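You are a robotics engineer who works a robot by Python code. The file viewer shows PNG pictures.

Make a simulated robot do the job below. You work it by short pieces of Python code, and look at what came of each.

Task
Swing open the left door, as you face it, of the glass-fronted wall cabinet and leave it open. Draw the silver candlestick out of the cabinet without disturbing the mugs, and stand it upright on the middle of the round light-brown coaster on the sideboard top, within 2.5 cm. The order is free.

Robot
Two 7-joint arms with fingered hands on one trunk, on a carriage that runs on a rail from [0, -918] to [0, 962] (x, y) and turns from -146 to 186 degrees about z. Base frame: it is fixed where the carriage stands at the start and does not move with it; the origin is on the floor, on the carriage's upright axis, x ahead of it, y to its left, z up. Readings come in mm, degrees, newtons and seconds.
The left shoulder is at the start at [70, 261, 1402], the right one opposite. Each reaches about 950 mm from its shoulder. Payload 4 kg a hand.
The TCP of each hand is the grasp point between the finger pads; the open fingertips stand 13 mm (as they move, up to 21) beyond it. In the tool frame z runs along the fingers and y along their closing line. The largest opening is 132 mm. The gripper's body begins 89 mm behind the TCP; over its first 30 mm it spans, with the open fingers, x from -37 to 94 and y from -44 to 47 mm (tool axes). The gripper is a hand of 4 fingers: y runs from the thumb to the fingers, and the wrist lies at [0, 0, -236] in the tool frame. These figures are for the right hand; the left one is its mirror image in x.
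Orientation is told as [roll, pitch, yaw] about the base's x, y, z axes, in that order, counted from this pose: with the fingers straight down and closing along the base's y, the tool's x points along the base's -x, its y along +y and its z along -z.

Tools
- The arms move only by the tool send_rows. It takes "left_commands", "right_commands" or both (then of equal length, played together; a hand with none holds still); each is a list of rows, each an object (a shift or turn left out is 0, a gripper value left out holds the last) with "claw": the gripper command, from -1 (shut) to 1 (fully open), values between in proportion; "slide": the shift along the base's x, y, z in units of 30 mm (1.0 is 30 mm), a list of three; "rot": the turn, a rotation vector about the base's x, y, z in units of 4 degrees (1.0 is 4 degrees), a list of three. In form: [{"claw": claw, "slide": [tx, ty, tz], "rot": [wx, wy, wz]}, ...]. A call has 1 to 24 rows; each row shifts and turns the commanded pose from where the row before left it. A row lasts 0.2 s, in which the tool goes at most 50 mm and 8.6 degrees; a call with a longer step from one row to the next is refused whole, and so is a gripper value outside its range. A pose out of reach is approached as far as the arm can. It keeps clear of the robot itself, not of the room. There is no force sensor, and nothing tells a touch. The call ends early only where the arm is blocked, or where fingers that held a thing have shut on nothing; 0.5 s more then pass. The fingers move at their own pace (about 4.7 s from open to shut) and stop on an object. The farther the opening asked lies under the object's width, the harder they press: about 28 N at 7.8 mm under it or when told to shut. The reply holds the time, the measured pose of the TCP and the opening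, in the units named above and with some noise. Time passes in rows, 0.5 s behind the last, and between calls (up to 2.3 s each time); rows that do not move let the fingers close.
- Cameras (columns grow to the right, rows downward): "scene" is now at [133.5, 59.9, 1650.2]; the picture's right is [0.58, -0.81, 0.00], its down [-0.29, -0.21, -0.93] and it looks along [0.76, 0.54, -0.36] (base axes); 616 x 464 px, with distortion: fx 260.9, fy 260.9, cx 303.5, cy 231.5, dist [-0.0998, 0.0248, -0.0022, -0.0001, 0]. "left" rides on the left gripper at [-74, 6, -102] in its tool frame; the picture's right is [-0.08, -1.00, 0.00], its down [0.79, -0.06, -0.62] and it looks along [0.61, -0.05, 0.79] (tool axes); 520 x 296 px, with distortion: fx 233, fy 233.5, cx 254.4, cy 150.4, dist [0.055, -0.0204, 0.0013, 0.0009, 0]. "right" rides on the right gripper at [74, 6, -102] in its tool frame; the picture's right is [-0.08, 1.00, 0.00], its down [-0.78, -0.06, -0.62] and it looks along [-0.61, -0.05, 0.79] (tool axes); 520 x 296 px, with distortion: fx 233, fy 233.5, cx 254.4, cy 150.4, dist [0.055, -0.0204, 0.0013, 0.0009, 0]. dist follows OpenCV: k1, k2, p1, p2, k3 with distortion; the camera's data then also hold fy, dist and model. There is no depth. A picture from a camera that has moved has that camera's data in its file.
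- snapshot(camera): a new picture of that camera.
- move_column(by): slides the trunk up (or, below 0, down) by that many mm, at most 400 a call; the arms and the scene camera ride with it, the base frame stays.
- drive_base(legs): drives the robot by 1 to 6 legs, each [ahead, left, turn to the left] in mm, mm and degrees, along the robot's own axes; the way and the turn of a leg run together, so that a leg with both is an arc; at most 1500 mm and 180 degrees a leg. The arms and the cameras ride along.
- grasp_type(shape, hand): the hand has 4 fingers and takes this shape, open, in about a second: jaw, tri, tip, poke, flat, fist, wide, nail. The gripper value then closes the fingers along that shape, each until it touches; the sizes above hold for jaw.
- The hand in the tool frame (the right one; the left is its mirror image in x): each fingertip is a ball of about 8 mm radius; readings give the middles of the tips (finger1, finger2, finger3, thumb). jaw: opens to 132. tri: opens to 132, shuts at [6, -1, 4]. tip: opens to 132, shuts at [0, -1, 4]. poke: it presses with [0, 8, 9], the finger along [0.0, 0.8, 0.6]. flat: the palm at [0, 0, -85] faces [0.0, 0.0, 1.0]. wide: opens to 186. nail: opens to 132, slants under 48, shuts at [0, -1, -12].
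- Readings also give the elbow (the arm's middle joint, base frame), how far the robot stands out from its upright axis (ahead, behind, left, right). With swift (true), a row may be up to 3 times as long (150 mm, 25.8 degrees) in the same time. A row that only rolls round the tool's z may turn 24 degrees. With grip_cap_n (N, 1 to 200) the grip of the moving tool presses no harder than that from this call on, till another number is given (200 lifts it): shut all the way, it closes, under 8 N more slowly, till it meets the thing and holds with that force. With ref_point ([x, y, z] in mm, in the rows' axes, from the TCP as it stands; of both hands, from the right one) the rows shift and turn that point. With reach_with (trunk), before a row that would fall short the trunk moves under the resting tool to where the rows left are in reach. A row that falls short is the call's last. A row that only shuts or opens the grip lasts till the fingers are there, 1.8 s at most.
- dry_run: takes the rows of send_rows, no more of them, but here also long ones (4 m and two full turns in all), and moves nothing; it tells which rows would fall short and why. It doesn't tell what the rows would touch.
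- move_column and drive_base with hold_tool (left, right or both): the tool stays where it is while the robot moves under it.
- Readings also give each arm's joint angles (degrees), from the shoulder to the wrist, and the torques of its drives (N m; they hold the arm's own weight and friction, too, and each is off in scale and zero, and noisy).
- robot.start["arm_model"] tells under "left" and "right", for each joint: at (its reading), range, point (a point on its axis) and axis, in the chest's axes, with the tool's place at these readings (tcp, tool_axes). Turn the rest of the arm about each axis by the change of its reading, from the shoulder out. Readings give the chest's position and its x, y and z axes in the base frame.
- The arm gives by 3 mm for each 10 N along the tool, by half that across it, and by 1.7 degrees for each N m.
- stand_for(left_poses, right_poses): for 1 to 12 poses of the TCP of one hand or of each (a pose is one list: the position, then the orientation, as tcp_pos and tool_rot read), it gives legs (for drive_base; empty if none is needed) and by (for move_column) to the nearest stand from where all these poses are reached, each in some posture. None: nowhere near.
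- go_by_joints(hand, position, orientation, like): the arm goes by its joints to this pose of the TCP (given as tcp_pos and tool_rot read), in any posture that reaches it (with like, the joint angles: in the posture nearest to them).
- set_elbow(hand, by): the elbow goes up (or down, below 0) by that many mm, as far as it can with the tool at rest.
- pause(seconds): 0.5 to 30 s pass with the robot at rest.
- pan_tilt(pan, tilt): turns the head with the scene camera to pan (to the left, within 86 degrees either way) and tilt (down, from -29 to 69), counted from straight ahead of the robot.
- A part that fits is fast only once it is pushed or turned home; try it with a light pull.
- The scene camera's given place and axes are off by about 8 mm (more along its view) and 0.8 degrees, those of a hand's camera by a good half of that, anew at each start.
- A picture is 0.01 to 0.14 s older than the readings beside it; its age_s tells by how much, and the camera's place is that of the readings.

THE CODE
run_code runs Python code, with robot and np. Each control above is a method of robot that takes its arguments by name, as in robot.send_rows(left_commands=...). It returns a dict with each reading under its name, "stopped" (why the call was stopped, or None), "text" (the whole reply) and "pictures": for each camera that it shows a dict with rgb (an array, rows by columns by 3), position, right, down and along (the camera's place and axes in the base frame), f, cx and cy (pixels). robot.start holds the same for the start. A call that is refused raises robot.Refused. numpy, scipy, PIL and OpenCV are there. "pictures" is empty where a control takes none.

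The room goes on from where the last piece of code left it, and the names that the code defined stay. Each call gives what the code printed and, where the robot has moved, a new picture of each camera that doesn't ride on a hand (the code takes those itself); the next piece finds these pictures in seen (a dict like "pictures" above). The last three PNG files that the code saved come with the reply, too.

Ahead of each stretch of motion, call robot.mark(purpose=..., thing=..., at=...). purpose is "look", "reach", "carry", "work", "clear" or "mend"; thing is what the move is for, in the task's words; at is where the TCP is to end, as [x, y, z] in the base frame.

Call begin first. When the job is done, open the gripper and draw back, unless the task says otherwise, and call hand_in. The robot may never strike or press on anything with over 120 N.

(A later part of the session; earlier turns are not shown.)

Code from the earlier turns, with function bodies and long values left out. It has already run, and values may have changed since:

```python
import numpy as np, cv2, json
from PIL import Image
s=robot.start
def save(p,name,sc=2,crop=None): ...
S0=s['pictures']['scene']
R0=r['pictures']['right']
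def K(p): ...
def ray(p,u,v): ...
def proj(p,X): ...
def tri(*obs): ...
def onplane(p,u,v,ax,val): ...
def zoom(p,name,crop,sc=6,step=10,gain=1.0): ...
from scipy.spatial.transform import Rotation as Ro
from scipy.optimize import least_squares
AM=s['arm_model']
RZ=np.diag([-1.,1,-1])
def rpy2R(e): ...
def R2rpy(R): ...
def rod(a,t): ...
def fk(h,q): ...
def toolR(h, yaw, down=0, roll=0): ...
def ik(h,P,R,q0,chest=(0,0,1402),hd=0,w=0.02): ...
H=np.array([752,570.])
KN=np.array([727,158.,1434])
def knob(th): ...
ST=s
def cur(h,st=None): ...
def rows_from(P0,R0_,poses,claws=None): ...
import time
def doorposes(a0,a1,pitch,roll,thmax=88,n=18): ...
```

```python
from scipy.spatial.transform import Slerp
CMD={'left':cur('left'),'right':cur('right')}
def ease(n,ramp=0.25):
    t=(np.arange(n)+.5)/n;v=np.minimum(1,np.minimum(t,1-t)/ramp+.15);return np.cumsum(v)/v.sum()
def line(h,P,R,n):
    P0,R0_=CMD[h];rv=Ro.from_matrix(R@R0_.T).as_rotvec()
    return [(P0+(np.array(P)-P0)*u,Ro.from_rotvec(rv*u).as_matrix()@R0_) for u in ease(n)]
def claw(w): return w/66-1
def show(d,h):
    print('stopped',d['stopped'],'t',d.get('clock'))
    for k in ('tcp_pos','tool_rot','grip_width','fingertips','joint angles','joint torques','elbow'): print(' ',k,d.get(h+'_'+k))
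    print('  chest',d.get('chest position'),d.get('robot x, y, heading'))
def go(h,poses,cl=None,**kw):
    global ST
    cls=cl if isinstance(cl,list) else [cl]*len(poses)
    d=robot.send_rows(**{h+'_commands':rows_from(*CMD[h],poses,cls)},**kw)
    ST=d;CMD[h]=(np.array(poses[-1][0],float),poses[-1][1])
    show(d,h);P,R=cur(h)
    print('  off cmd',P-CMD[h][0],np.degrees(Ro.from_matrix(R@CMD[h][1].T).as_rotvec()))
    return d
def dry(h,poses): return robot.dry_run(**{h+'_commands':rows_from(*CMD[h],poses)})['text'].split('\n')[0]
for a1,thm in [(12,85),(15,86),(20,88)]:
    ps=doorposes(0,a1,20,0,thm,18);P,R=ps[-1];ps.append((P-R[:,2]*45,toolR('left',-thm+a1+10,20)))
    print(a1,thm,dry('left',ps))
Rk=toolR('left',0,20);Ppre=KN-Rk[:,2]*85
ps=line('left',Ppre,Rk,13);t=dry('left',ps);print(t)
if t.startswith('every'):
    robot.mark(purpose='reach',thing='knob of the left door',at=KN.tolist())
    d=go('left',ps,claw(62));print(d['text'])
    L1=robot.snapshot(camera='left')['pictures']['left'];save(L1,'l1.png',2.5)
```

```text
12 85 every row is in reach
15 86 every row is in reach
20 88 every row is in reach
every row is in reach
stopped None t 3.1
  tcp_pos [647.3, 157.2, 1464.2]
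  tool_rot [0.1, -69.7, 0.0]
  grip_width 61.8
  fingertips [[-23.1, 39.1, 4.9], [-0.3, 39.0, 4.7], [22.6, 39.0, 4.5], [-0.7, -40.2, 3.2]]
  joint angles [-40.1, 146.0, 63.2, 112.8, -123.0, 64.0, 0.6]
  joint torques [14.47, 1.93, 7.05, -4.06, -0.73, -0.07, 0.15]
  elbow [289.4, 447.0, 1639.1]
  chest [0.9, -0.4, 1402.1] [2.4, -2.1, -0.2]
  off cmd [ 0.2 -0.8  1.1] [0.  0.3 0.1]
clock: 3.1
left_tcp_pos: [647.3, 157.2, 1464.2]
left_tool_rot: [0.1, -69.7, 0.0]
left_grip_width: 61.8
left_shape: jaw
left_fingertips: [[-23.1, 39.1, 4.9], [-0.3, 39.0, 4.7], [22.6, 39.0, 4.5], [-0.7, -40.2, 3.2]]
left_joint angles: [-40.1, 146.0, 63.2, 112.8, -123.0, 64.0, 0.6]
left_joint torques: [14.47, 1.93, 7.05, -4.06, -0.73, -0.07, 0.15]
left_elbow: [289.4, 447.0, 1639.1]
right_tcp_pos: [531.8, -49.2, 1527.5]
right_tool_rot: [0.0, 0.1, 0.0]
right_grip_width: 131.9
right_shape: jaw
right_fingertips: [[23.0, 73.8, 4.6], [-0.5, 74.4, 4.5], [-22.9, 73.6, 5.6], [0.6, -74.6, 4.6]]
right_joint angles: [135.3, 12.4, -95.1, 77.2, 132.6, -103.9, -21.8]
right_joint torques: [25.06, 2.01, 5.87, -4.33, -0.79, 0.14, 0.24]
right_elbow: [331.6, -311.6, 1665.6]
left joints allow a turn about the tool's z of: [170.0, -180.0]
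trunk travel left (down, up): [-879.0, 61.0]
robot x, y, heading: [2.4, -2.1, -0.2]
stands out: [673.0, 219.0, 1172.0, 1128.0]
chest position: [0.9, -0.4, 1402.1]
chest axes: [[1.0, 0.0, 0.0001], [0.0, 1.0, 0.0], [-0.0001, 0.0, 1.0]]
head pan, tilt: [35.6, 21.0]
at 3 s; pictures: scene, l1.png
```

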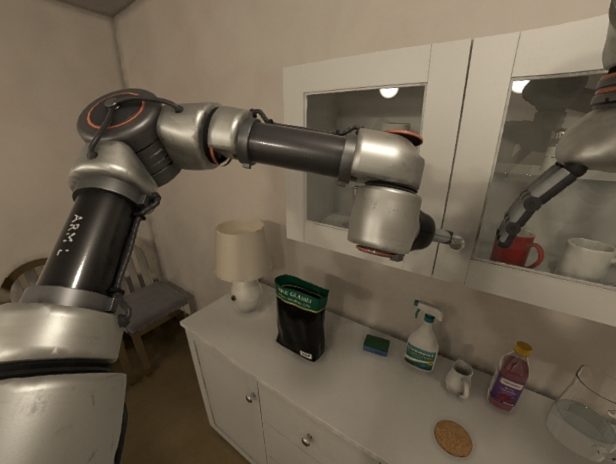

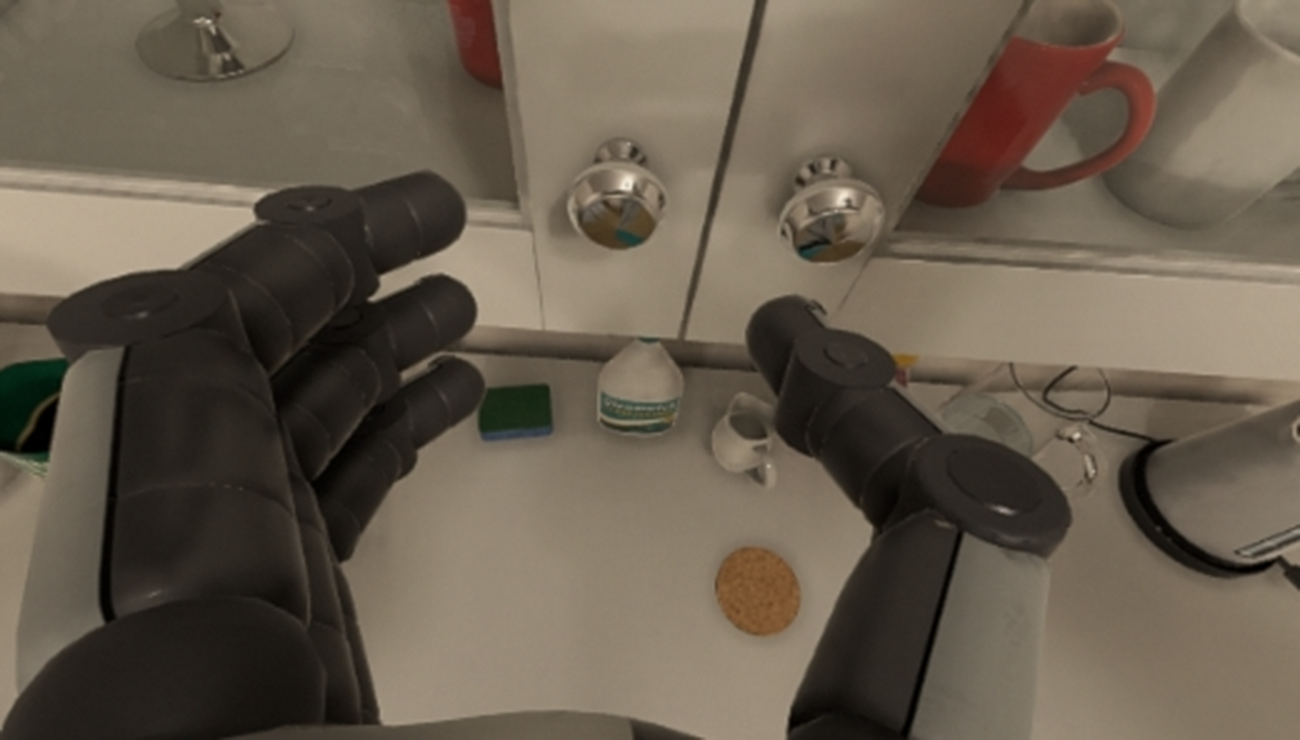

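```python
zoom(L1,'a.png',(190,40,370,150),7,10,1.3)
print('knobL',tri((S0,419.9,235.2),(L1,246.5,82)))
print('knobR',tri((S0,455,242.2),(R0,364,214),(L1,332.6,88)), tri((R0,364,214),(L1,332.6,88)))
print('gap bottom',tri((S0,431.7,276.6),(R0,361.5,169.5),(L1,272.3,135.3)),tri((R0,361.5,169.5),(L1,272.3,135.3)))
print('gl R lower left',tri((S0,471,258.4),(R0,329,203.5),(L1,348.5,102)),tri((R0,329,203.5),(L1,348.5,102)))
print('gl L lower right',tri((S0,405.5,243),(L1,212.3,91.3)))
print('coaster',tri((S0,453,437.6),(R0,262.5,69),(L1,302.8,236)),tri((R0,262.5,69),(L1,302.8,236)))
print('cand base',tri((S0,354,224.5),(L1,86,15)))
print('stem foot R',tri((R0,363,223),(L1,329,70)))
print(L1['position'])
```

```text
knobL (array([ 728.9,  162.3, 1432.3]), [2.5, 2.5])
knobR (array([ 736.9,   86.3, 1427.6]), [3.4, 1.6, 3.2]) (array([ 739.3,   86.6, 1423.5]), [1.2, 1.2])
gap bottom (array([ 755.9,  123.2, 1321.8]), [4.0, 1.2, 3.9]) (array([ 760. ,  125.9, 1315.2]), [0.5, 0.5])
gl R lower left (array([ 759.6,   50.2, 1389.3]), [4.5, 0.5, 4.2]) (array([ 762. ,   51.5, 1385.1]), [1.3, 1.3])
gl L lower right (array([ 749. ,  195.8, 1398.1]), [2.3, 2.3])
coaster (array([734.8, -37.3, 840. ]), [5.1, 4.5, 5.1]) (array([740.5, -38.6, 814.1]), [1.5, 1.5])
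cand base (array([ 944.6,  420.7, 1343.2]), [0.6, 0.6])
stem foot R (array([ 759. ,   88.3, 1425.6]), [0.1, 0.1])
[ 577.1  163.8 1568.2]
at 3 s; pictures: a.png
```

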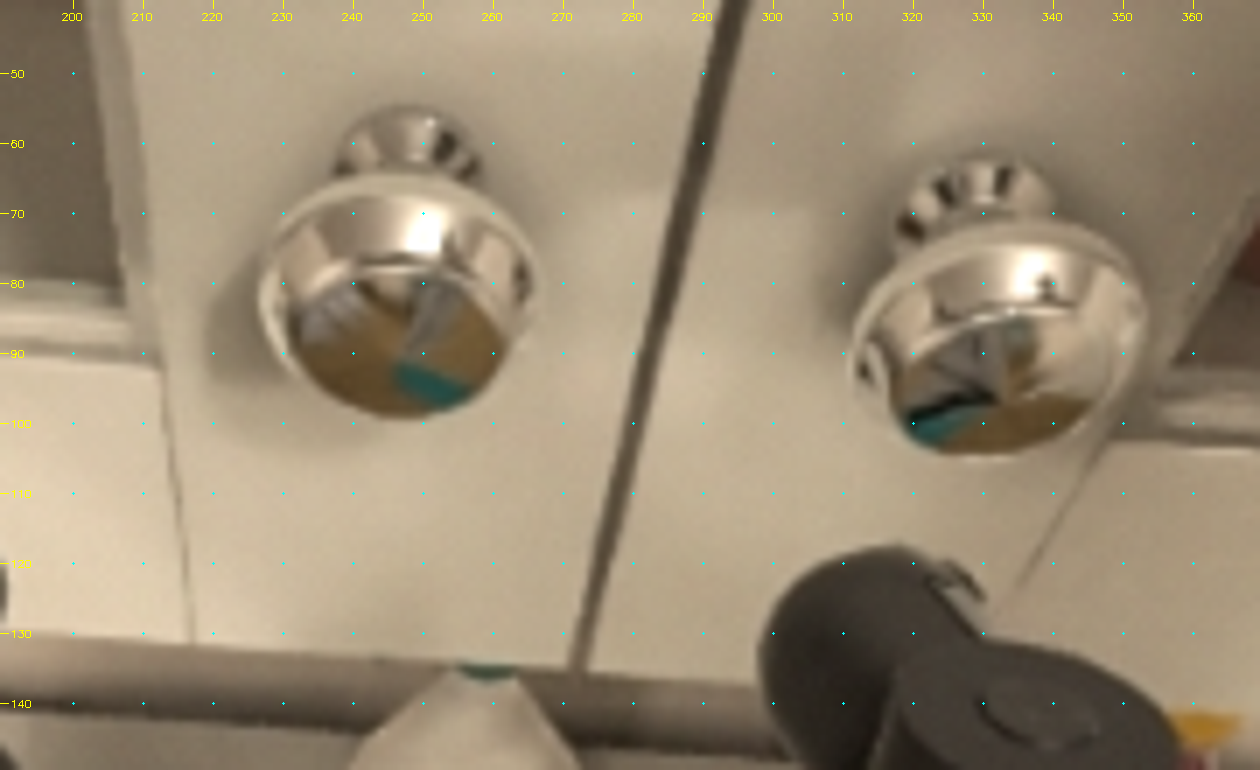

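```python
def tipsW(h,st):
    P,R=cur(h,st);return P+np.array(st[h+'_fingertips'])@R.T
def overlay(p,name,crop,sc,pts,rad=8,gain=1.6):
    zoom(p,name,crop,sc,10,gain);im=np.array(Image.open(name))
    for X in pts:
        v=X-np.array(p['position']);v/=np.linalg.norm(v);a=np.cross(v,[0.3,0.2,1]);a/=np.linalg.norm(a);b=np.cross(v,a)
        c=proj(p,[X+rad*(np.cos(t)*a+np.sin(t)*b) for t in np.linspace(0,6.283,40)])
        c=((c-np.array(crop[:2])+.5)*sc).astype(np.int32);cv2.polylines(im,[c],True,(0,255,0),1)
    Image.fromarray(im).save(name)
ST1=ST
overlay(L1,'a.png',(140,55,340,175),6,tipsW('left',ST1));print(proj(L1,tipsW('left',ST1)))
overlay(R0,'b.png',(90,65,450,185),4,tipsW('right',s));print(proj(R0,tipsW('right',s)))
overlay(S0,'c.png',(140,160,540,270),4,np.r_[tipsW('left',s),tipsW('right',s)[:3]]);print(proj(S0,np.r_[tipsW('left',s),tipsW('right',s)[:3]]))
```

```text
[[179.3  91.5]
 [184.5 131.3]
 [188.4 163.3]
 [328.6 141.6]]
[[409.4  88.1]
 [395.6 130.4]
 [382.  161.1]
 [122.1 145.8]]
[[188.6 190.8]
 [174.8 194.2]
 [159.8 196.9]
 [243.3 209. ]
 [499.9 244.7]
 [499.1 238.7]
 [499.3 234.6]]
at 3 s; pictures: a.png, b.png, c.png
```

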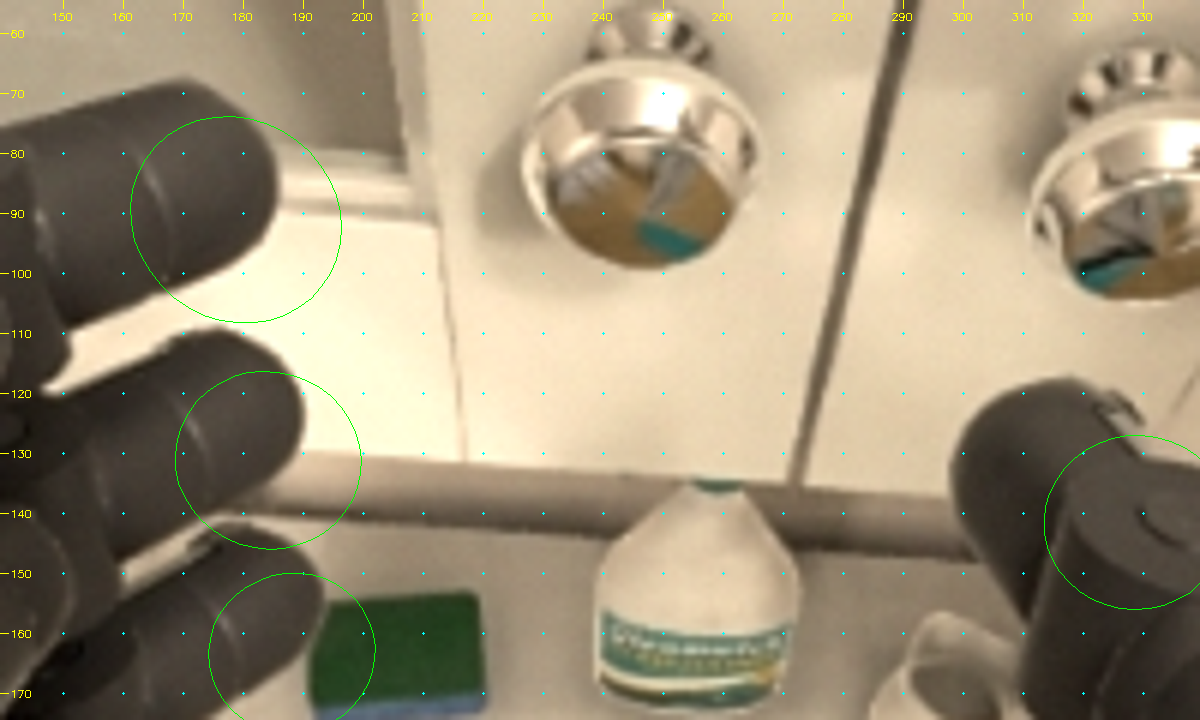

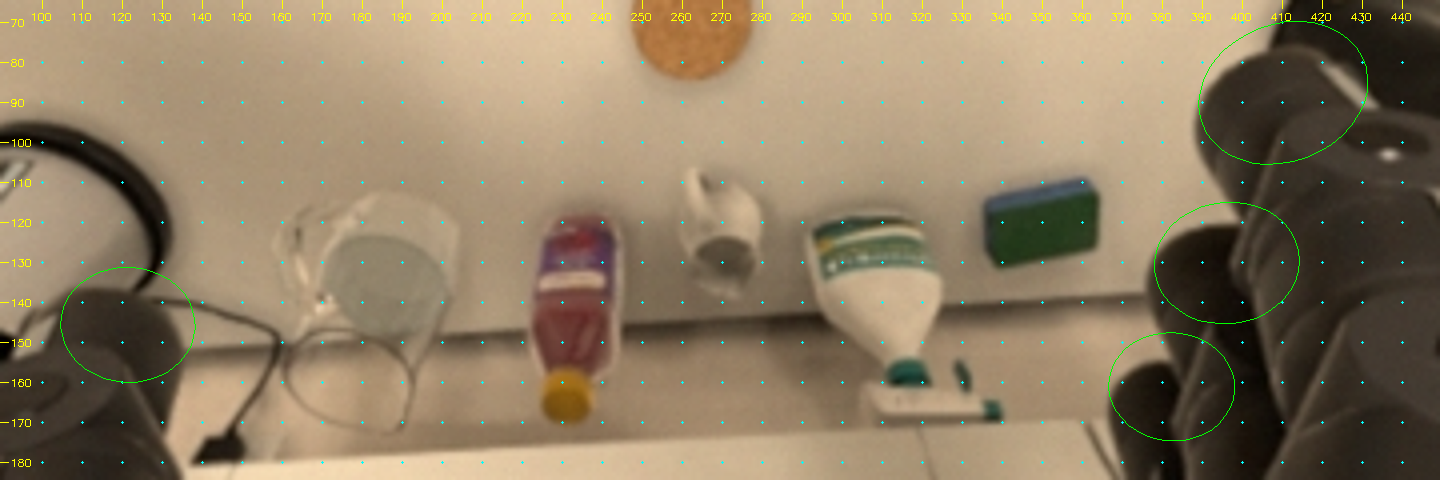

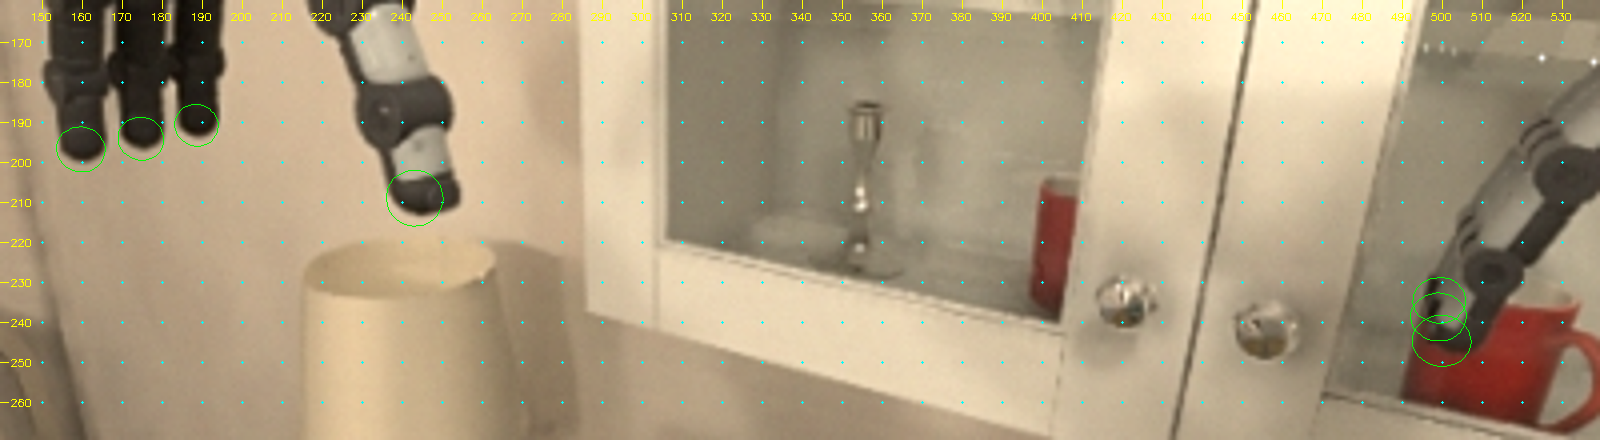

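```python
CAL={c:np.zeros(6) for c in('scene','left','right')}
def cor(p,c,x=None):
    x=CAL[c] if x is None else x
    M=np.array([p['right'],p['down'],p['along']],float).T
    M2=M@Ro.from_rotvec(np.radians(x[3:])).as_matrix()
    q=dict(p);q['position']=np.array(p['position'])+M@x[:3];q['right'],q['down'],q['along']=M2.T;return q
V={'S0':(S0,'scene'),'R0':(R0,'right'),'L1':(L1,'left')}
KNOWN=[]
for X,uv in zip(tipsW('left',ST1),[(169,85),(175.3,124),(180,155),(313.5,132.5)]):KNOWN.append(('L1',X,uv,2))
for X,uv in zip(tipsW('right',s),[(408.5,93.5),(394,136),(381.5,167.5),(118,150.5)]):KNOWN.append(('R0',X,uv,2))
for X,uv in zip(np.r_[tipsW('left',s),tipsW('right',s)[:1]],[(188.8,188.2),(175,191.6),(159.8,194.4),(244,206),(500.5,241)]):KNOWN.append(('S0',X,uv,1))
OBS={'knobL':{'S0':(419.9,235.2),'L1':(246.4,81.5)},
'knobR':{'S0':(455,242.2),'R0':(364,214),'L1':(332.3,87.5)},
'gapB':{'S0':(431.7,276.6),'R0':(361.5,169.5),'L1':(272.3,135.5)},
'glR':{'S0':(471,258.4),'R0':(329,203.5),'L1':(348,102.5)},
'glL':{'S0':(405.5,243),'L1':(212.3,92)},
'stL':{'S0':(402.2,269),'L1':(217,131.7)},
'stR':{'S0':(463.3,284.8),'R0':(319.3,171)},
'coaster':{'S0':(453,437.6),'R0':(262.5,69),'L1':(302.8,236)},
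'candbase':{'S0':(354,224.5),'L1':(86,15)},
'spongeFR':{'S0':(386.5,351),'R0':(335.5,116),'L1':(220.3,170)},
'spongeFL':{'S0':(363,344.5),'R0':(363.3,112),'L1':(191.3,173)}}
def BA():
    names=list(OBS);cs=list(CAL)
    X0=[tri(*[(V[v][0],*uv) for v,uv in OBS[n].items()])[0] for n in names]
    sig={'scene':[5,5,9,.55,.55,.55],'left':[3,3,5,.35,.35,.35],'right':[3,3,5,.35,.35,.35]}
    def f(x):
        cal={c:x[6*i:6*i+6] for i,c in enumerate(cs)};X=dict(zip(names,x[18:].reshape(-1,3)))
        P={v:cor(p,c,cal[c]) for v,(p,c) in V.items()}
        r=[cal[c]/sig[c] for c in cs]
        for v,Xk,uv,sg in KNOWN:r.append((proj(P[v],Xk)[0]-uv)/sg)
        for n in names:
            for v,uv in OBS[n].items():r.append((proj(P[v],X[n])[0]-uv)/.8)
        r.append([(X['knobL'][2]-X['knobR'][2])/.5,(X['glL'][2]-X['glR'][2])/1,(X['stL'][2]-X['stR'][2])/1,(X['glL'][0]-X['stL'][0])/1,(X['glR'][0]-X['stR'][0])/1])
        return np.concatenate(r)
    r=least_squares(f,np.r_[np.zeros(18),np.ravel(X0)],loss='soft_l1',f_scale=2,x_scale='jac')
    for i,c in enumerate(cs):CAL[c]=r.x[6*i:6*i+6];print(c,np.round(CAL[c],2).tolist())
    sd=np.sqrt(np.diag(np.linalg.inv(r.jac.T@r.jac)))[18:].reshape(-1,3)
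    X=dict(zip(names,r.x[18:].reshape(-1,3)))
    for n,e in zip(names,sd):print(n,X[n],'+-',e)
    print('rms',np.sqrt(np.mean(r.fun**2)),'max',np.abs(r.fun).max());return X
PT=BA()
S0c=cor(S0,'scene');L1c=cor(L1,'left')
xd=np.mean([PT[k][0] for k in('gapB','glR','glL','stL','stR')]);print('door x',xd)
for n,(u,v) in dict(BL=(286.3,237.2),TL=(282.7,66.5),TR=(471,38.5),BR=(431.2,276.6),glBL=(303.7,221.5),glBR=(405.5,243),glTL=(303.5,92),glTR=(426.5,81.5)).items(): print(n,onplane(S0c,u,v,0,xd))
print('stem foot',onplane(L1c,247.8,63.5,2,PT['knobL'][2]),'front',onplane(L1c,246.2,88.5,2,PT['knobL'][2]),'w',onplane(L1c,226.5,81,2,PT['knobL'][2]),onplane(L1c,266.3,81,2,PT['knobL'][2]))
print('door bottom edge',[onplane(L1c,u,v,2,PT['gapB'][2]) for u,v in [(2,117.5),(217,131.7),(400,142),(515,149.5)]])
```

```text
scene [-1.24, 2.36, 0.67, -0.23, 0.06, 0.11]
left [6.14, 4.08, -4.97, -0.22, 0.14, -0.05]
right [1.27, -3.08, 1.52, -0.03, -0.01, -0.06]
knobL [ 727.   158.2 1429.3] +- [2.2 0.9 1.9]
knobR [ 727.6   83.  1429.3] +- [2.1 1.  1.8]
gapB [ 747.4  120.1 1323.9] +- [2.8 1.2 3.1]
glR [ 748.6   48.7 1392. ] +- [2.4 1.2 2.1]
glL [ 748.7  192.9 1392.1] +- [2.4 1.2 2.3]
stL [ 748.7  192.  1322. ] +- [2.5 1.4 2.9]
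stR [ 748.6   49.  1322.1] +- [2.5 1.5 2.8]
coaster [726.3 -39.7 846. ] +- [4.9 2.8 9.3]
candbase [ 955.9  425.7 1332.1] +- [14.4  9.   8.2]
spongeFR [921.4 228.3 859.8] +- [ 9.7  3.8 14.5]
spongeFL [906.8 321.9 859.3] +- [ 8.9  4.9 13.3]
rms 0.5297422391550125 max 2.0460440890071507
door x 748.3975570645838
BL [ 748.4  571.3 1318.3]
TL [ 748.4  569.7 1817.6]
TR [ 748.4  123.9 1816.2]
BR [ 748.4  119.8 1321.8]
glBL [ 748.4  500.4 1387.2]
glBR [ 748.4  193.2 1392.8]
glTL [ 748.4  500.6 1747.7]
glTR [ 748.4  194.1 1748.4]
stem foot [ 750.6  157.8 1429.3] front [ 718.8  157.9 1429.3] w [ 725.9  175.1 1429.3] [ 729.8  140.8 1429.3]
door bottom edge [array([ 746.9,  445.9, 1323.9]), array([ 747.5,  191.9, 1323.9]), array([ 750.5,  -49.7, 1323.9]), array([ 750.7, -204.4, 1323.9])]
at 3 s; pictures: none, as the robot has not moved
```

```python
KN=np.array([729.5,158.3,1430.3]);H=np.array([757,569.])
def rotz(a): return Ro.from_euler('z',a,degrees=True).as_matrix()
def doordist(X,th):
    h=np.r_[H,0];Y=(np.atleast_2d(X)-h)@rotz(th).T+h
    lo=np.array([749,122,1321]);hi=np.array([769,571,1818])
    return np.linalg.norm(np.maximum(0,np.maximum(lo-Y,Y-hi)),axis=1).min()
def armpts(pts):
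    ch=[pts[1],pts[3],pts[4],pts[5]];return np.concatenate([np.linspace(a,b,8) for a,b in zip(ch,ch[1:])])
for pitch in (12,20):
    q=np.array(ST['left_joint angles']);ps=doorposes(0,15,pitch,0,86,18)
    print('pitch',pitch,dry('left',ps[1:]))
    for i,(P,R) in enumerate(ps[1:]):
        th=86*i/18
        q,e,pts=ik('left',P,R,q)
        if i%2==0:print(round(th),q,round(e,1),'elbow',pts[3],'clear',round(doordist(armpts(pts),th)))
```

```text
pitch 12 every row is in reach
0 [ -62.   143.    76.8  106.7 -145.4   66.1   -2.9] 6.0 elbow [ 352.3  460.9 1544. ] clear 253
10 [ -58.9  134.1   77.1  120.2 -144.2   63.8   -3.8] 0.0 elbow [ 314.5  507.2 1541.3] clear 251
19 [ -54.9  121.7   76.6  131.3 -140.3   56.3   -9.3] 0.0 elbow [ 255.3  562.2 1523.5] clear 250
29 [ -49.7  105.4   74.2  137.4 -129.3   44.   -25.1] 0.0 elbow [ 173.3  612.1 1478.3] clear 250
38 [ -49.5   86.4   73.   136.7 -100.9   32.8  -64. ] 0.0 elbow [  81.1  634.7 1399.4] clear 249
48 [ -44.2   70.4   66.2  133.2  -67.4   38.  -107.8] 0.0 elbow [  10.7  621.6 1322.9] clear 248
57 [ -38.5   61.3   65.2  125.4  -51.    55.6 -128.7] 0.0 elbow [ -15.4  601.6 1273.5] clear 247
67 [ -36.1   59.6   66.2  113.3  -41.5   72.9 -140.8] 0.0 elbow [ -16.1  597.  1262.3] clear 246
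76 [ -35.    63.2   65.4   97.7  -34.8   88.8 -150.8] 0.0 elbow [  -1.1  606.3 1277.6] clear 245
86 [ -34.7   71.    61.4   78.3  -29.2  104.4 -161.8] 0.0 elbow [  28.2  622.3 1315.3] clear 232
pitch 20 every row is in reach
0 [ -62.   143.    79.6  101.7 -133.7   65.   -12.2] 6.5 elbow [ 351.8  460.6 1545.4] clear 244
10 [ -59.1  134.3   80.3  114.9 -131.4   63.1  -13.8] 0.0 elbow [ 315.   506.1 1542.2] clear 242
19 [ -56.   122.2   80.5  125.9 -126.    57.1  -20.7] 0.0 elbow [ 259.3  559.6 1523.6] clear 241
29 [ -53.   107.2   80.1  132.4 -114.6   48.5  -36.9] 0.0 elbow [ 184.9  607.7 1481.9] clear 241
38 [-52.7  90.3  79.7 133.8 -93.   41.9 -67.3] 0.0 elbow [  99.4  633.4 1417.3] clear 240
48 [ -50.3   75.6   76.1  131.2  -68.    45.5 -101.8] 0.0 elbow [  26.3  629.5 1356. ] clear 239
57 [ -46.    66.8   73.8  124.1  -52.2   59.5 -124.2] 0.0 elbow [  -9.6  615.3 1312.9] clear 238
67 [ -43.7   64.4   73.5  112.5  -43.1   75.4 -138.5] 0.0 elbow [ -16.3  609.9 1299. ] clear 237
76 [ -43.    67.1   72.6   97.3  -37.3   90.8 -150.2] 0.0 elbow [  -3.4  615.8 1309.7] clear 236
86 [ -43.5   74.1   69.8   78.   -33.2  106.1 -162.5] 0.0 elbow [  27.   627.4 1341. ] clear 228
at 3 s; pictures: scene
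```

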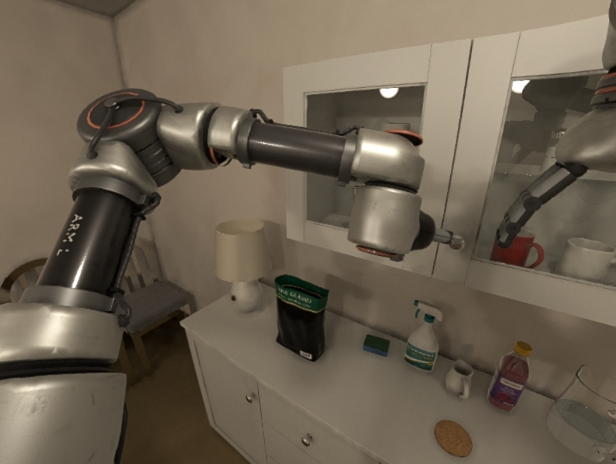

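```python
Rk=toolR('left',-3,12)
ps=line('left',KN,Rk,6);t=dry('left',ps);print(t)
if t.startswith('every'):
    robot.mark(purpose='reach',thing='knob of the left door',at=KN.tolist())
    d=go('left',ps);ST2=d
    L2=robot.snapshot(camera='left')['pictures']['left']
    overlay(cor(L2,'left'),'a.png',(120,40,400,220),5,[PT['knobL']],17,1.3)
    save(robot.snapshot(camera='right')['pictures']['right'],'r.png',2)
```

```text
every row is in reach
stopped None t 4.8
  tcp_pos [728.6, 158.3, 1431.5]
  tool_rot [-0.6, -78.1, -2.2]
  grip_width 61.1
  fingertips [[-23.1, 39.1, 4.9], [-0.3, 39.0, 4.7], [22.6, 39.0, 4.5], [-0.7, -40.2, 3.2]]
  joint angles [-52.3, 146.8, 63.7, 106.1, -143.5, 58.6, 5.8]
  joint torques [17.22, 1.22, 8.16, -3.27, -0.87, 0.08, 0.1]
  elbow [337.1, 441.0, 1592.7]
  chest [0.8, -0.4, 1401.3] [2.4, -2.1, -0.2]
  off cmd [-0.9  0.   1.2] [-0.1 -0.1  0.2]
at 5 s; pictures: scene, a.png, r.png
```

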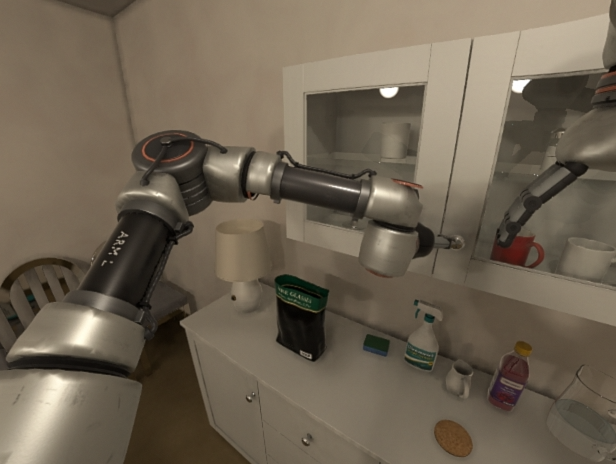

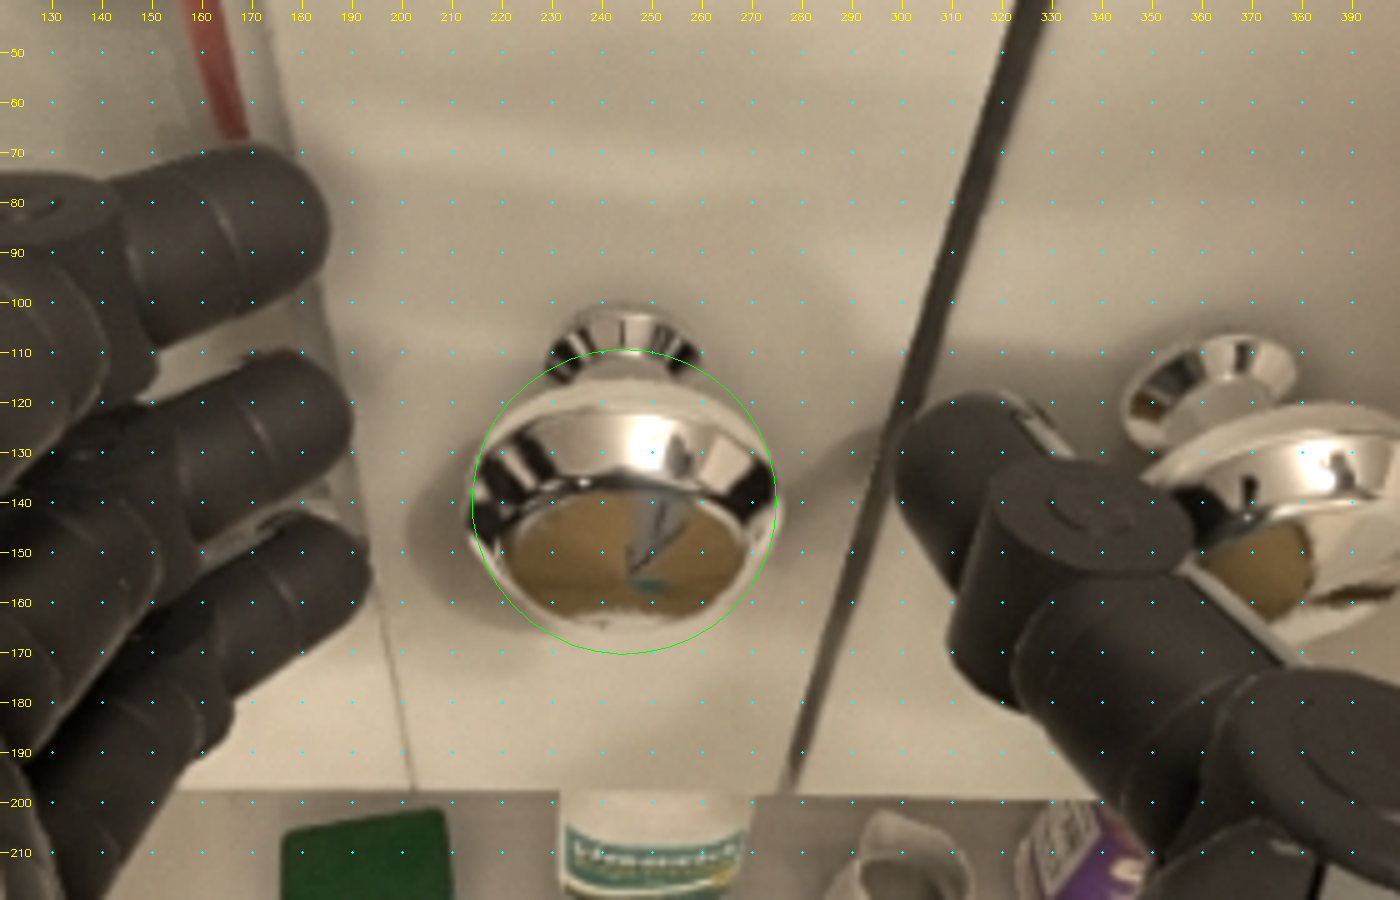

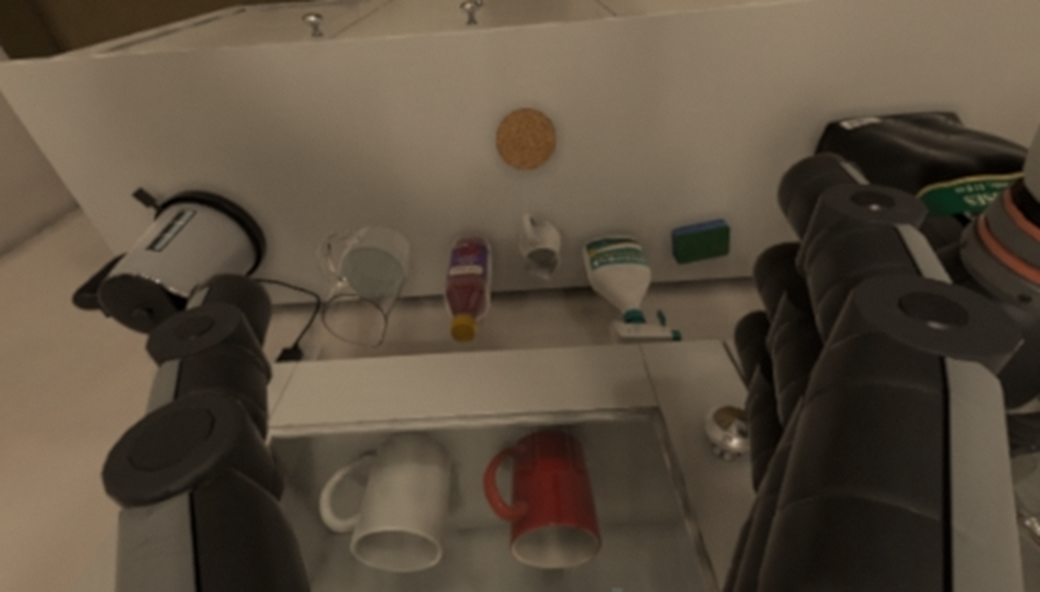

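```python
d=go('left',[CMD['left']],-1)
L3=robot.snapshot(camera='left')['pictures']['left'];ST3=d
overlay(cor(L3,'left'),'a.png',(120,40,400,220),4,[PT['knobL']],17,1.3)
```

```text
stopped None t 8.0
  tcp_pos [728.5, 158.1, 1431.6]
  tool_rot [-1.2, -78.4, -1.1]
  grip_width 28.7
  fingertips [[-22.2, 35.9, 4.6], [0.5, 20.9, 5.1], [23.0, 5.1, 4.1], [-0.3, -22.7, 3.0]]
  joint angles [-52.4, 147.1, 63.9, 106.2, -144.0, 59.7, 6.5]
  joint torques [17.74, 1.75, 8.43, -3.64, -1.14, -0.04, 0.01]
  elbow [338.0, 440.4, 1592.0]
  chest [1.0, -0.5, 1401.3] [2.4, -2.1, -0.2]
  off cmd [-1.  -0.2  1.3] [-0.3 -0.4  0.7]
at 8 s; pictures: scene, a.png
```

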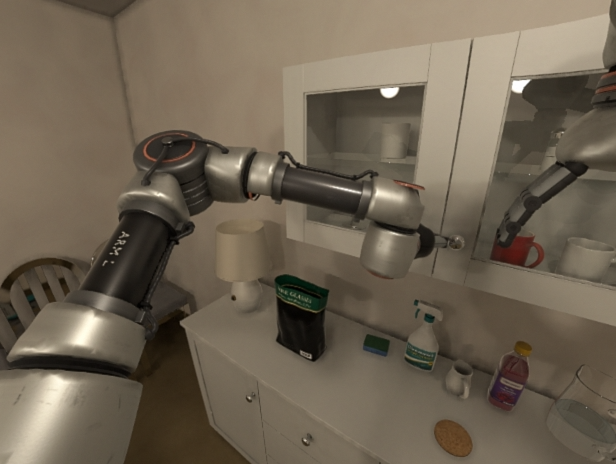

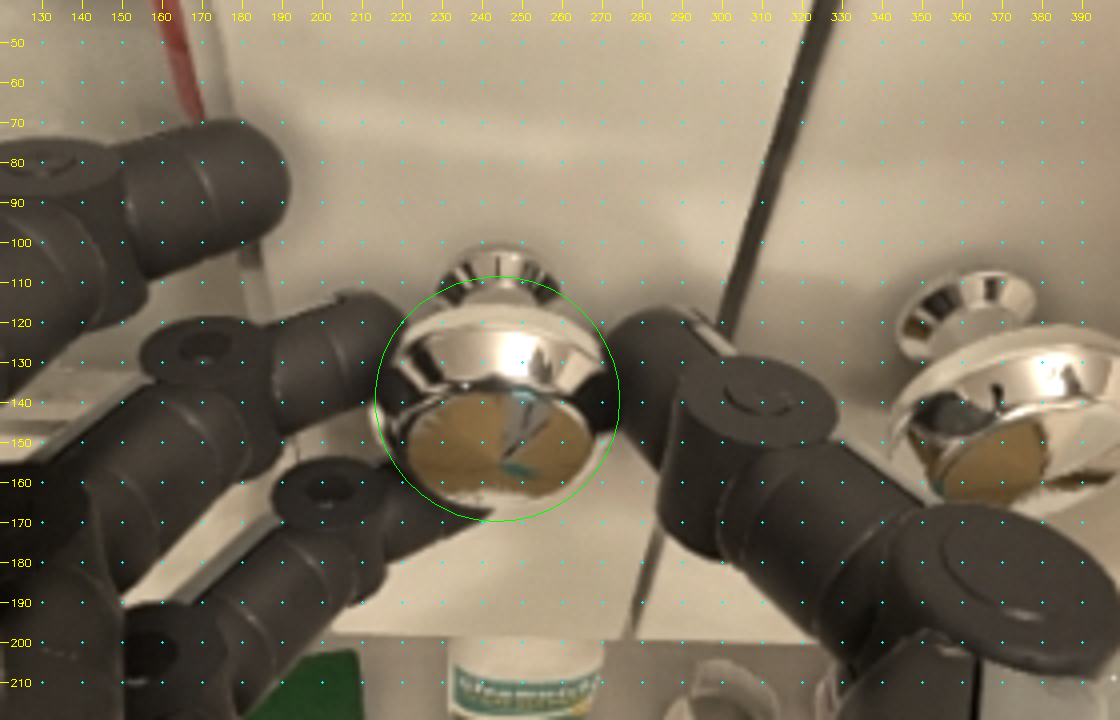

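```python
def dpose(th):
    rel=-3+np.interp(th,[0,30,87],[0,4,19])
    return knob(th),toolR('left',-th+rel,12)
print(dry('left',[dpose(t) for t in np.linspace(4,87,22)]))
robot.mark(purpose='work',thing='left door of the wall cabinet',at=knob(87).tolist())
ths=[0.6,1.8,3.6,6,9,12.5,16,19.5,22.5,25]
d=go('left',[dpose(t) for t in ths]);ST4=d
L4=robot.snapshot(camera='left')['pictures']['left'];save(L4,'a.png',2)
R4=robot.snapshot(camera='right')['pictures']['right'];save(R4,'b.png',2)
```

```text
every row is in reach
stopped None t 10.5
  tcp_pos [555.8, 204.8, 1431.0]
  tool_rot [-0.3, -78.3, -24.3]
  grip_width 26.9
  fingertips [[-22.4, 34.8, 4.7], [-0.2, 19.3, 5.6], [23.0, 4.6, 3.8], [-0.3, -22.5, 2.7]]
  joint angles [-34.6, 114.6, 55.3, 135.2, -137.2, 38.8, -11.3]
  joint torques [10.12, 6.82, 7.81, -5.77, -1.31, 0.83, -0.07]
  elbow [188.9, 588.6, 1539.1]
  chest [-1.0, -0.2, 1401.9] [2.4, -2.1, -0.2]
  off cmd [-2.7 -3.6  0.7] [-0.2 -0.2  0.1]
at 10 s; pictures: scene, a.png, b.png
```

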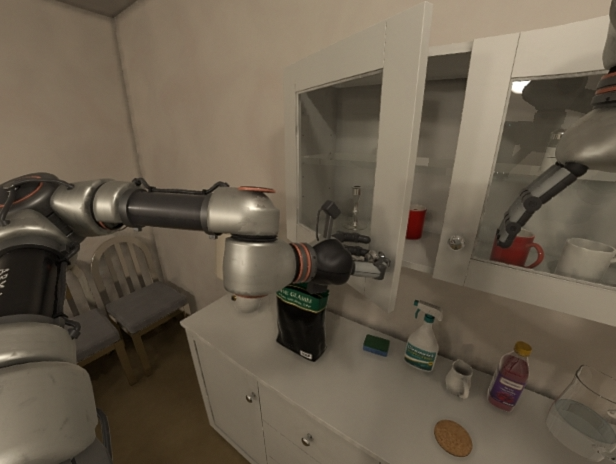

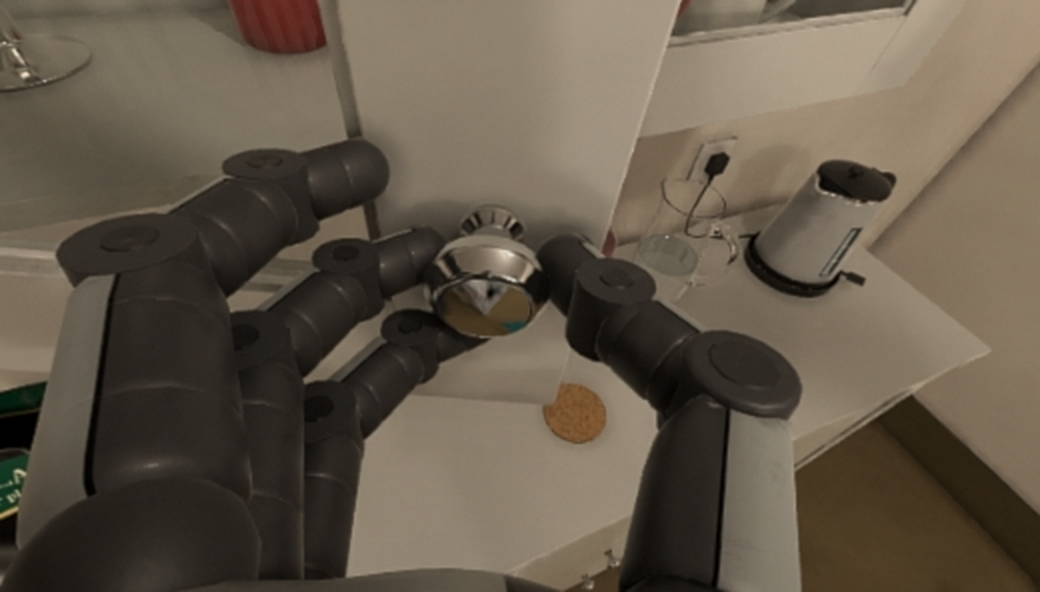

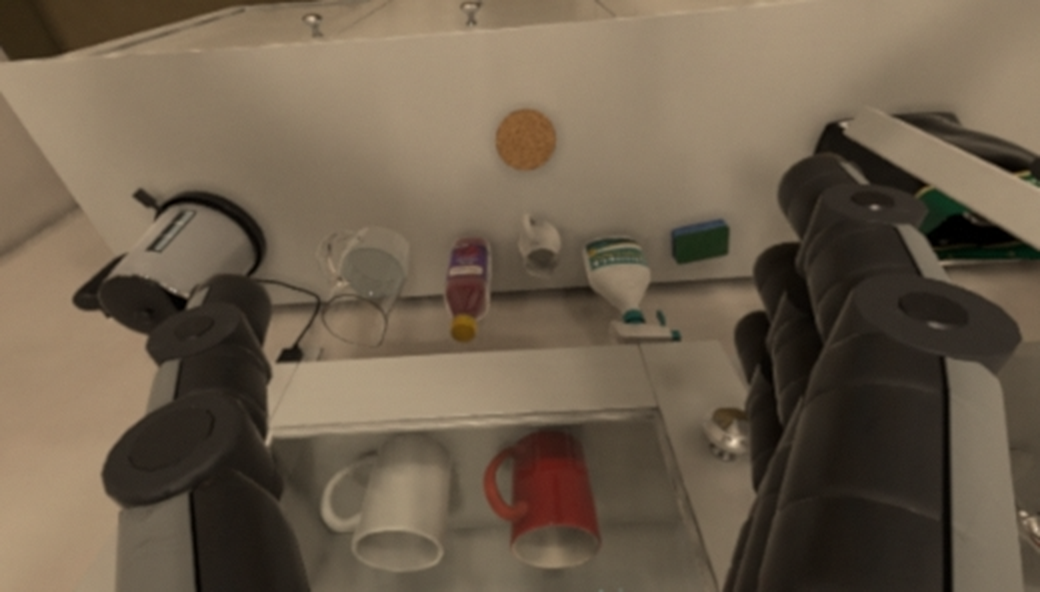

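```python
S4=seen['scene'];S4c=cor(S4,'scene')
zoom(S4,'a.png',(275,215,455,325),7,10,1.5);zoom(S4,'b.png',(275,0,480,110),6,10,1.3);zoom(R4,'c.png',(400,40,520,120),8,10,1.3)
print(S4['position'],S4['along'],S0['position'],S0['along'])
for st in (s,ST1,ST2,ST3,ST4):
    P,R,pts=fk('left',st['left_joint angles']);C=np.array(st['chest axes']).T
    print(C@P+st['chest position'],st['left_tcp_pos'],st['chest axes'][2],st['right_tcp_pos'])
```

```text
[ 132.3   59.3 1650.4] [ 0.8  0.5 -0.4] [ 133.5   59.9 1650.2] [ 0.8  0.5 -0.4]
[ 326.5  358.2 1572.5] [325.8, 359.1, 1572.0] [0.0, 0.0, 1.0] [532.0, -49.3, 1527.4]
[ 648.2  156.7 1464.8] [647.3, 157.2, 1464.2] [-0.0001, 0.0, 1.0] [531.8, -49.2, 1527.5]
[ 730.4  158.5 1430.6] [728.6, 158.3, 1431.5] [-0.0002, 0.0, 1.0] [531.6, -49.2, 1527.6]
[ 730.6  158.5 1432.2] [728.5, 158.1, 1431.6] [-0.0001, 0.0, 1.0] [531.8, -49.4, 1527.5]
[ 556.1  206.  1430.8] [555.8, 204.8, 1431.0] [-0.0008, -0.0004, 1.0] [531.5, -50.5, 1527.5]
at 10 s; pictures: a.png, b.png, c.png
```

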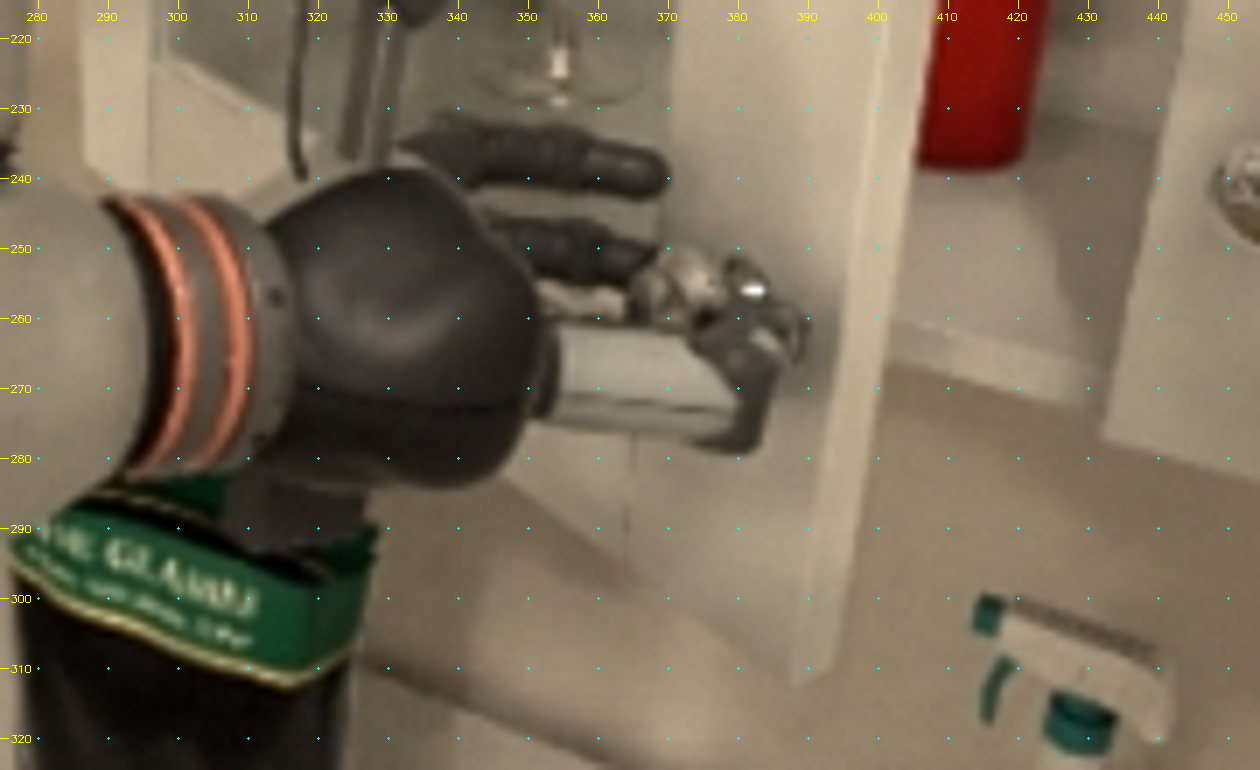

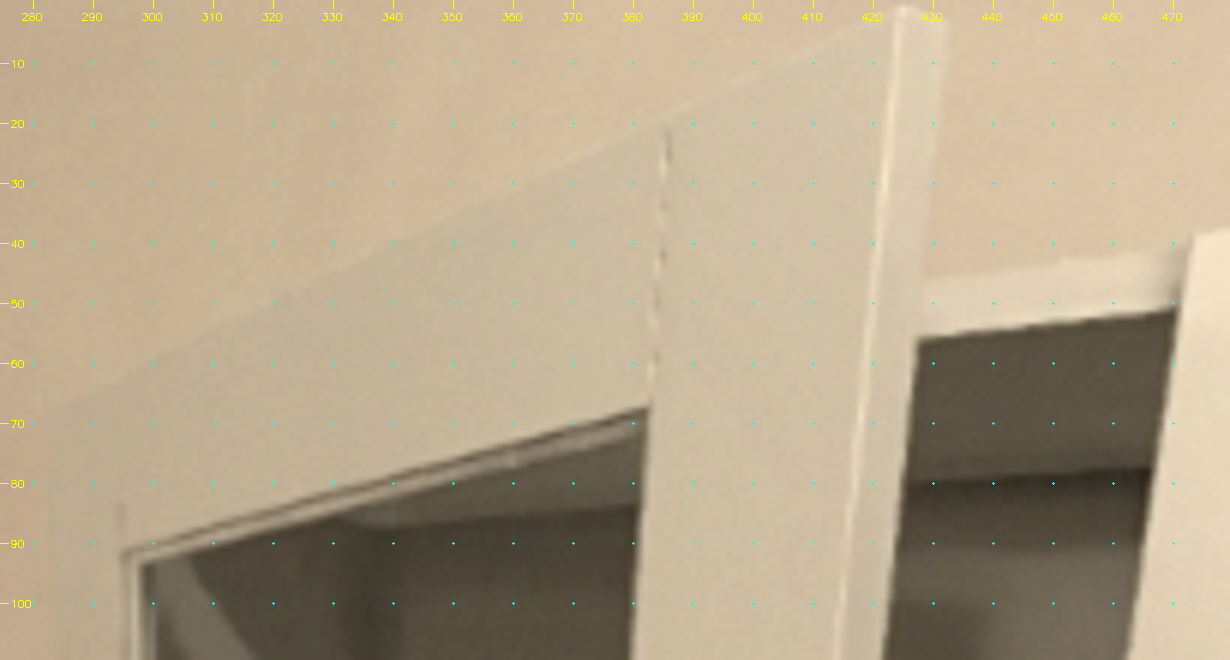

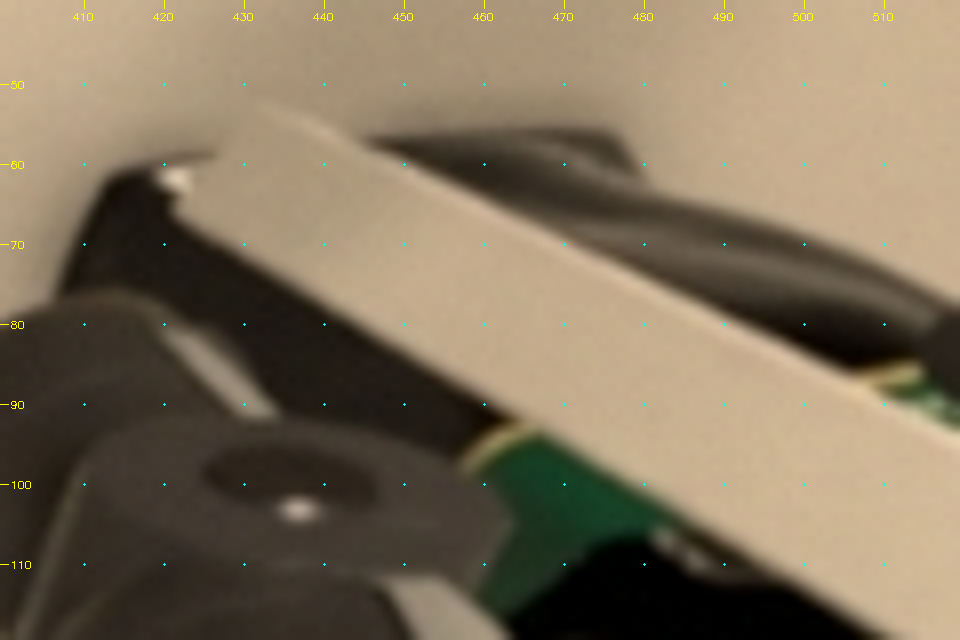

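```python
H=np.array([747.5,570.])
ths=[26.5,29,32.5,36.5,40.5,44.5,48.5,52.5,56,58.5,60]
t=dry('left',[dpose(t) for t in ths+[65,70,75,80,84,87]]);print(t)
if t.startswith('every'):
    robot.mark(purpose='work',thing='left door of the wall cabinet',at=knob(87).tolist())
    d=go('left',[dpose(t) for t in ths]);ST5=d;print(d['chest axes'])
    print('r',np.linalg.norm(cur('left')[0][:2]-H))
    L5=robot.snapshot(camera='left')['pictures']['left'];save(L5,'a.png',2)
```

```text
every row is in reach
stopped None t 13.1
  tcp_pos [378.7, 377.9, 1429.2]
  tool_rot [0.6, -78.5, -52.6]
  grip_width 20.6
  fingertips [[-22.5, 16.5, 2.4], [-0.1, 22.4, 5.7], [23.7, 5.1, 4.7], [0.1, -16.2, 1.5]]
  joint angles [-15.7, 55.2, 55.5, 122.0, -55.8, 72.1, -123.8]
  joint torques [3.4, 15.33, 6.83, 0.66, 0.43, -2.23, 0.25]
  elbow [35.4, 580.6, 1211.2]
  chest [-0.5, 0.1, 1402.2] [2.4, -2.1, -0.2]
  off cmd [-3.3 -1.8 -1.1] [-0.3 -0.4 -0.9]
[[1.0, 0.0, 0.0004], [0.0, 1.0, 0.0002], [-0.0004, -0.0002, 1.0]]
r 415.8315163620959
at 13 s; pictures: scene, a.png
```

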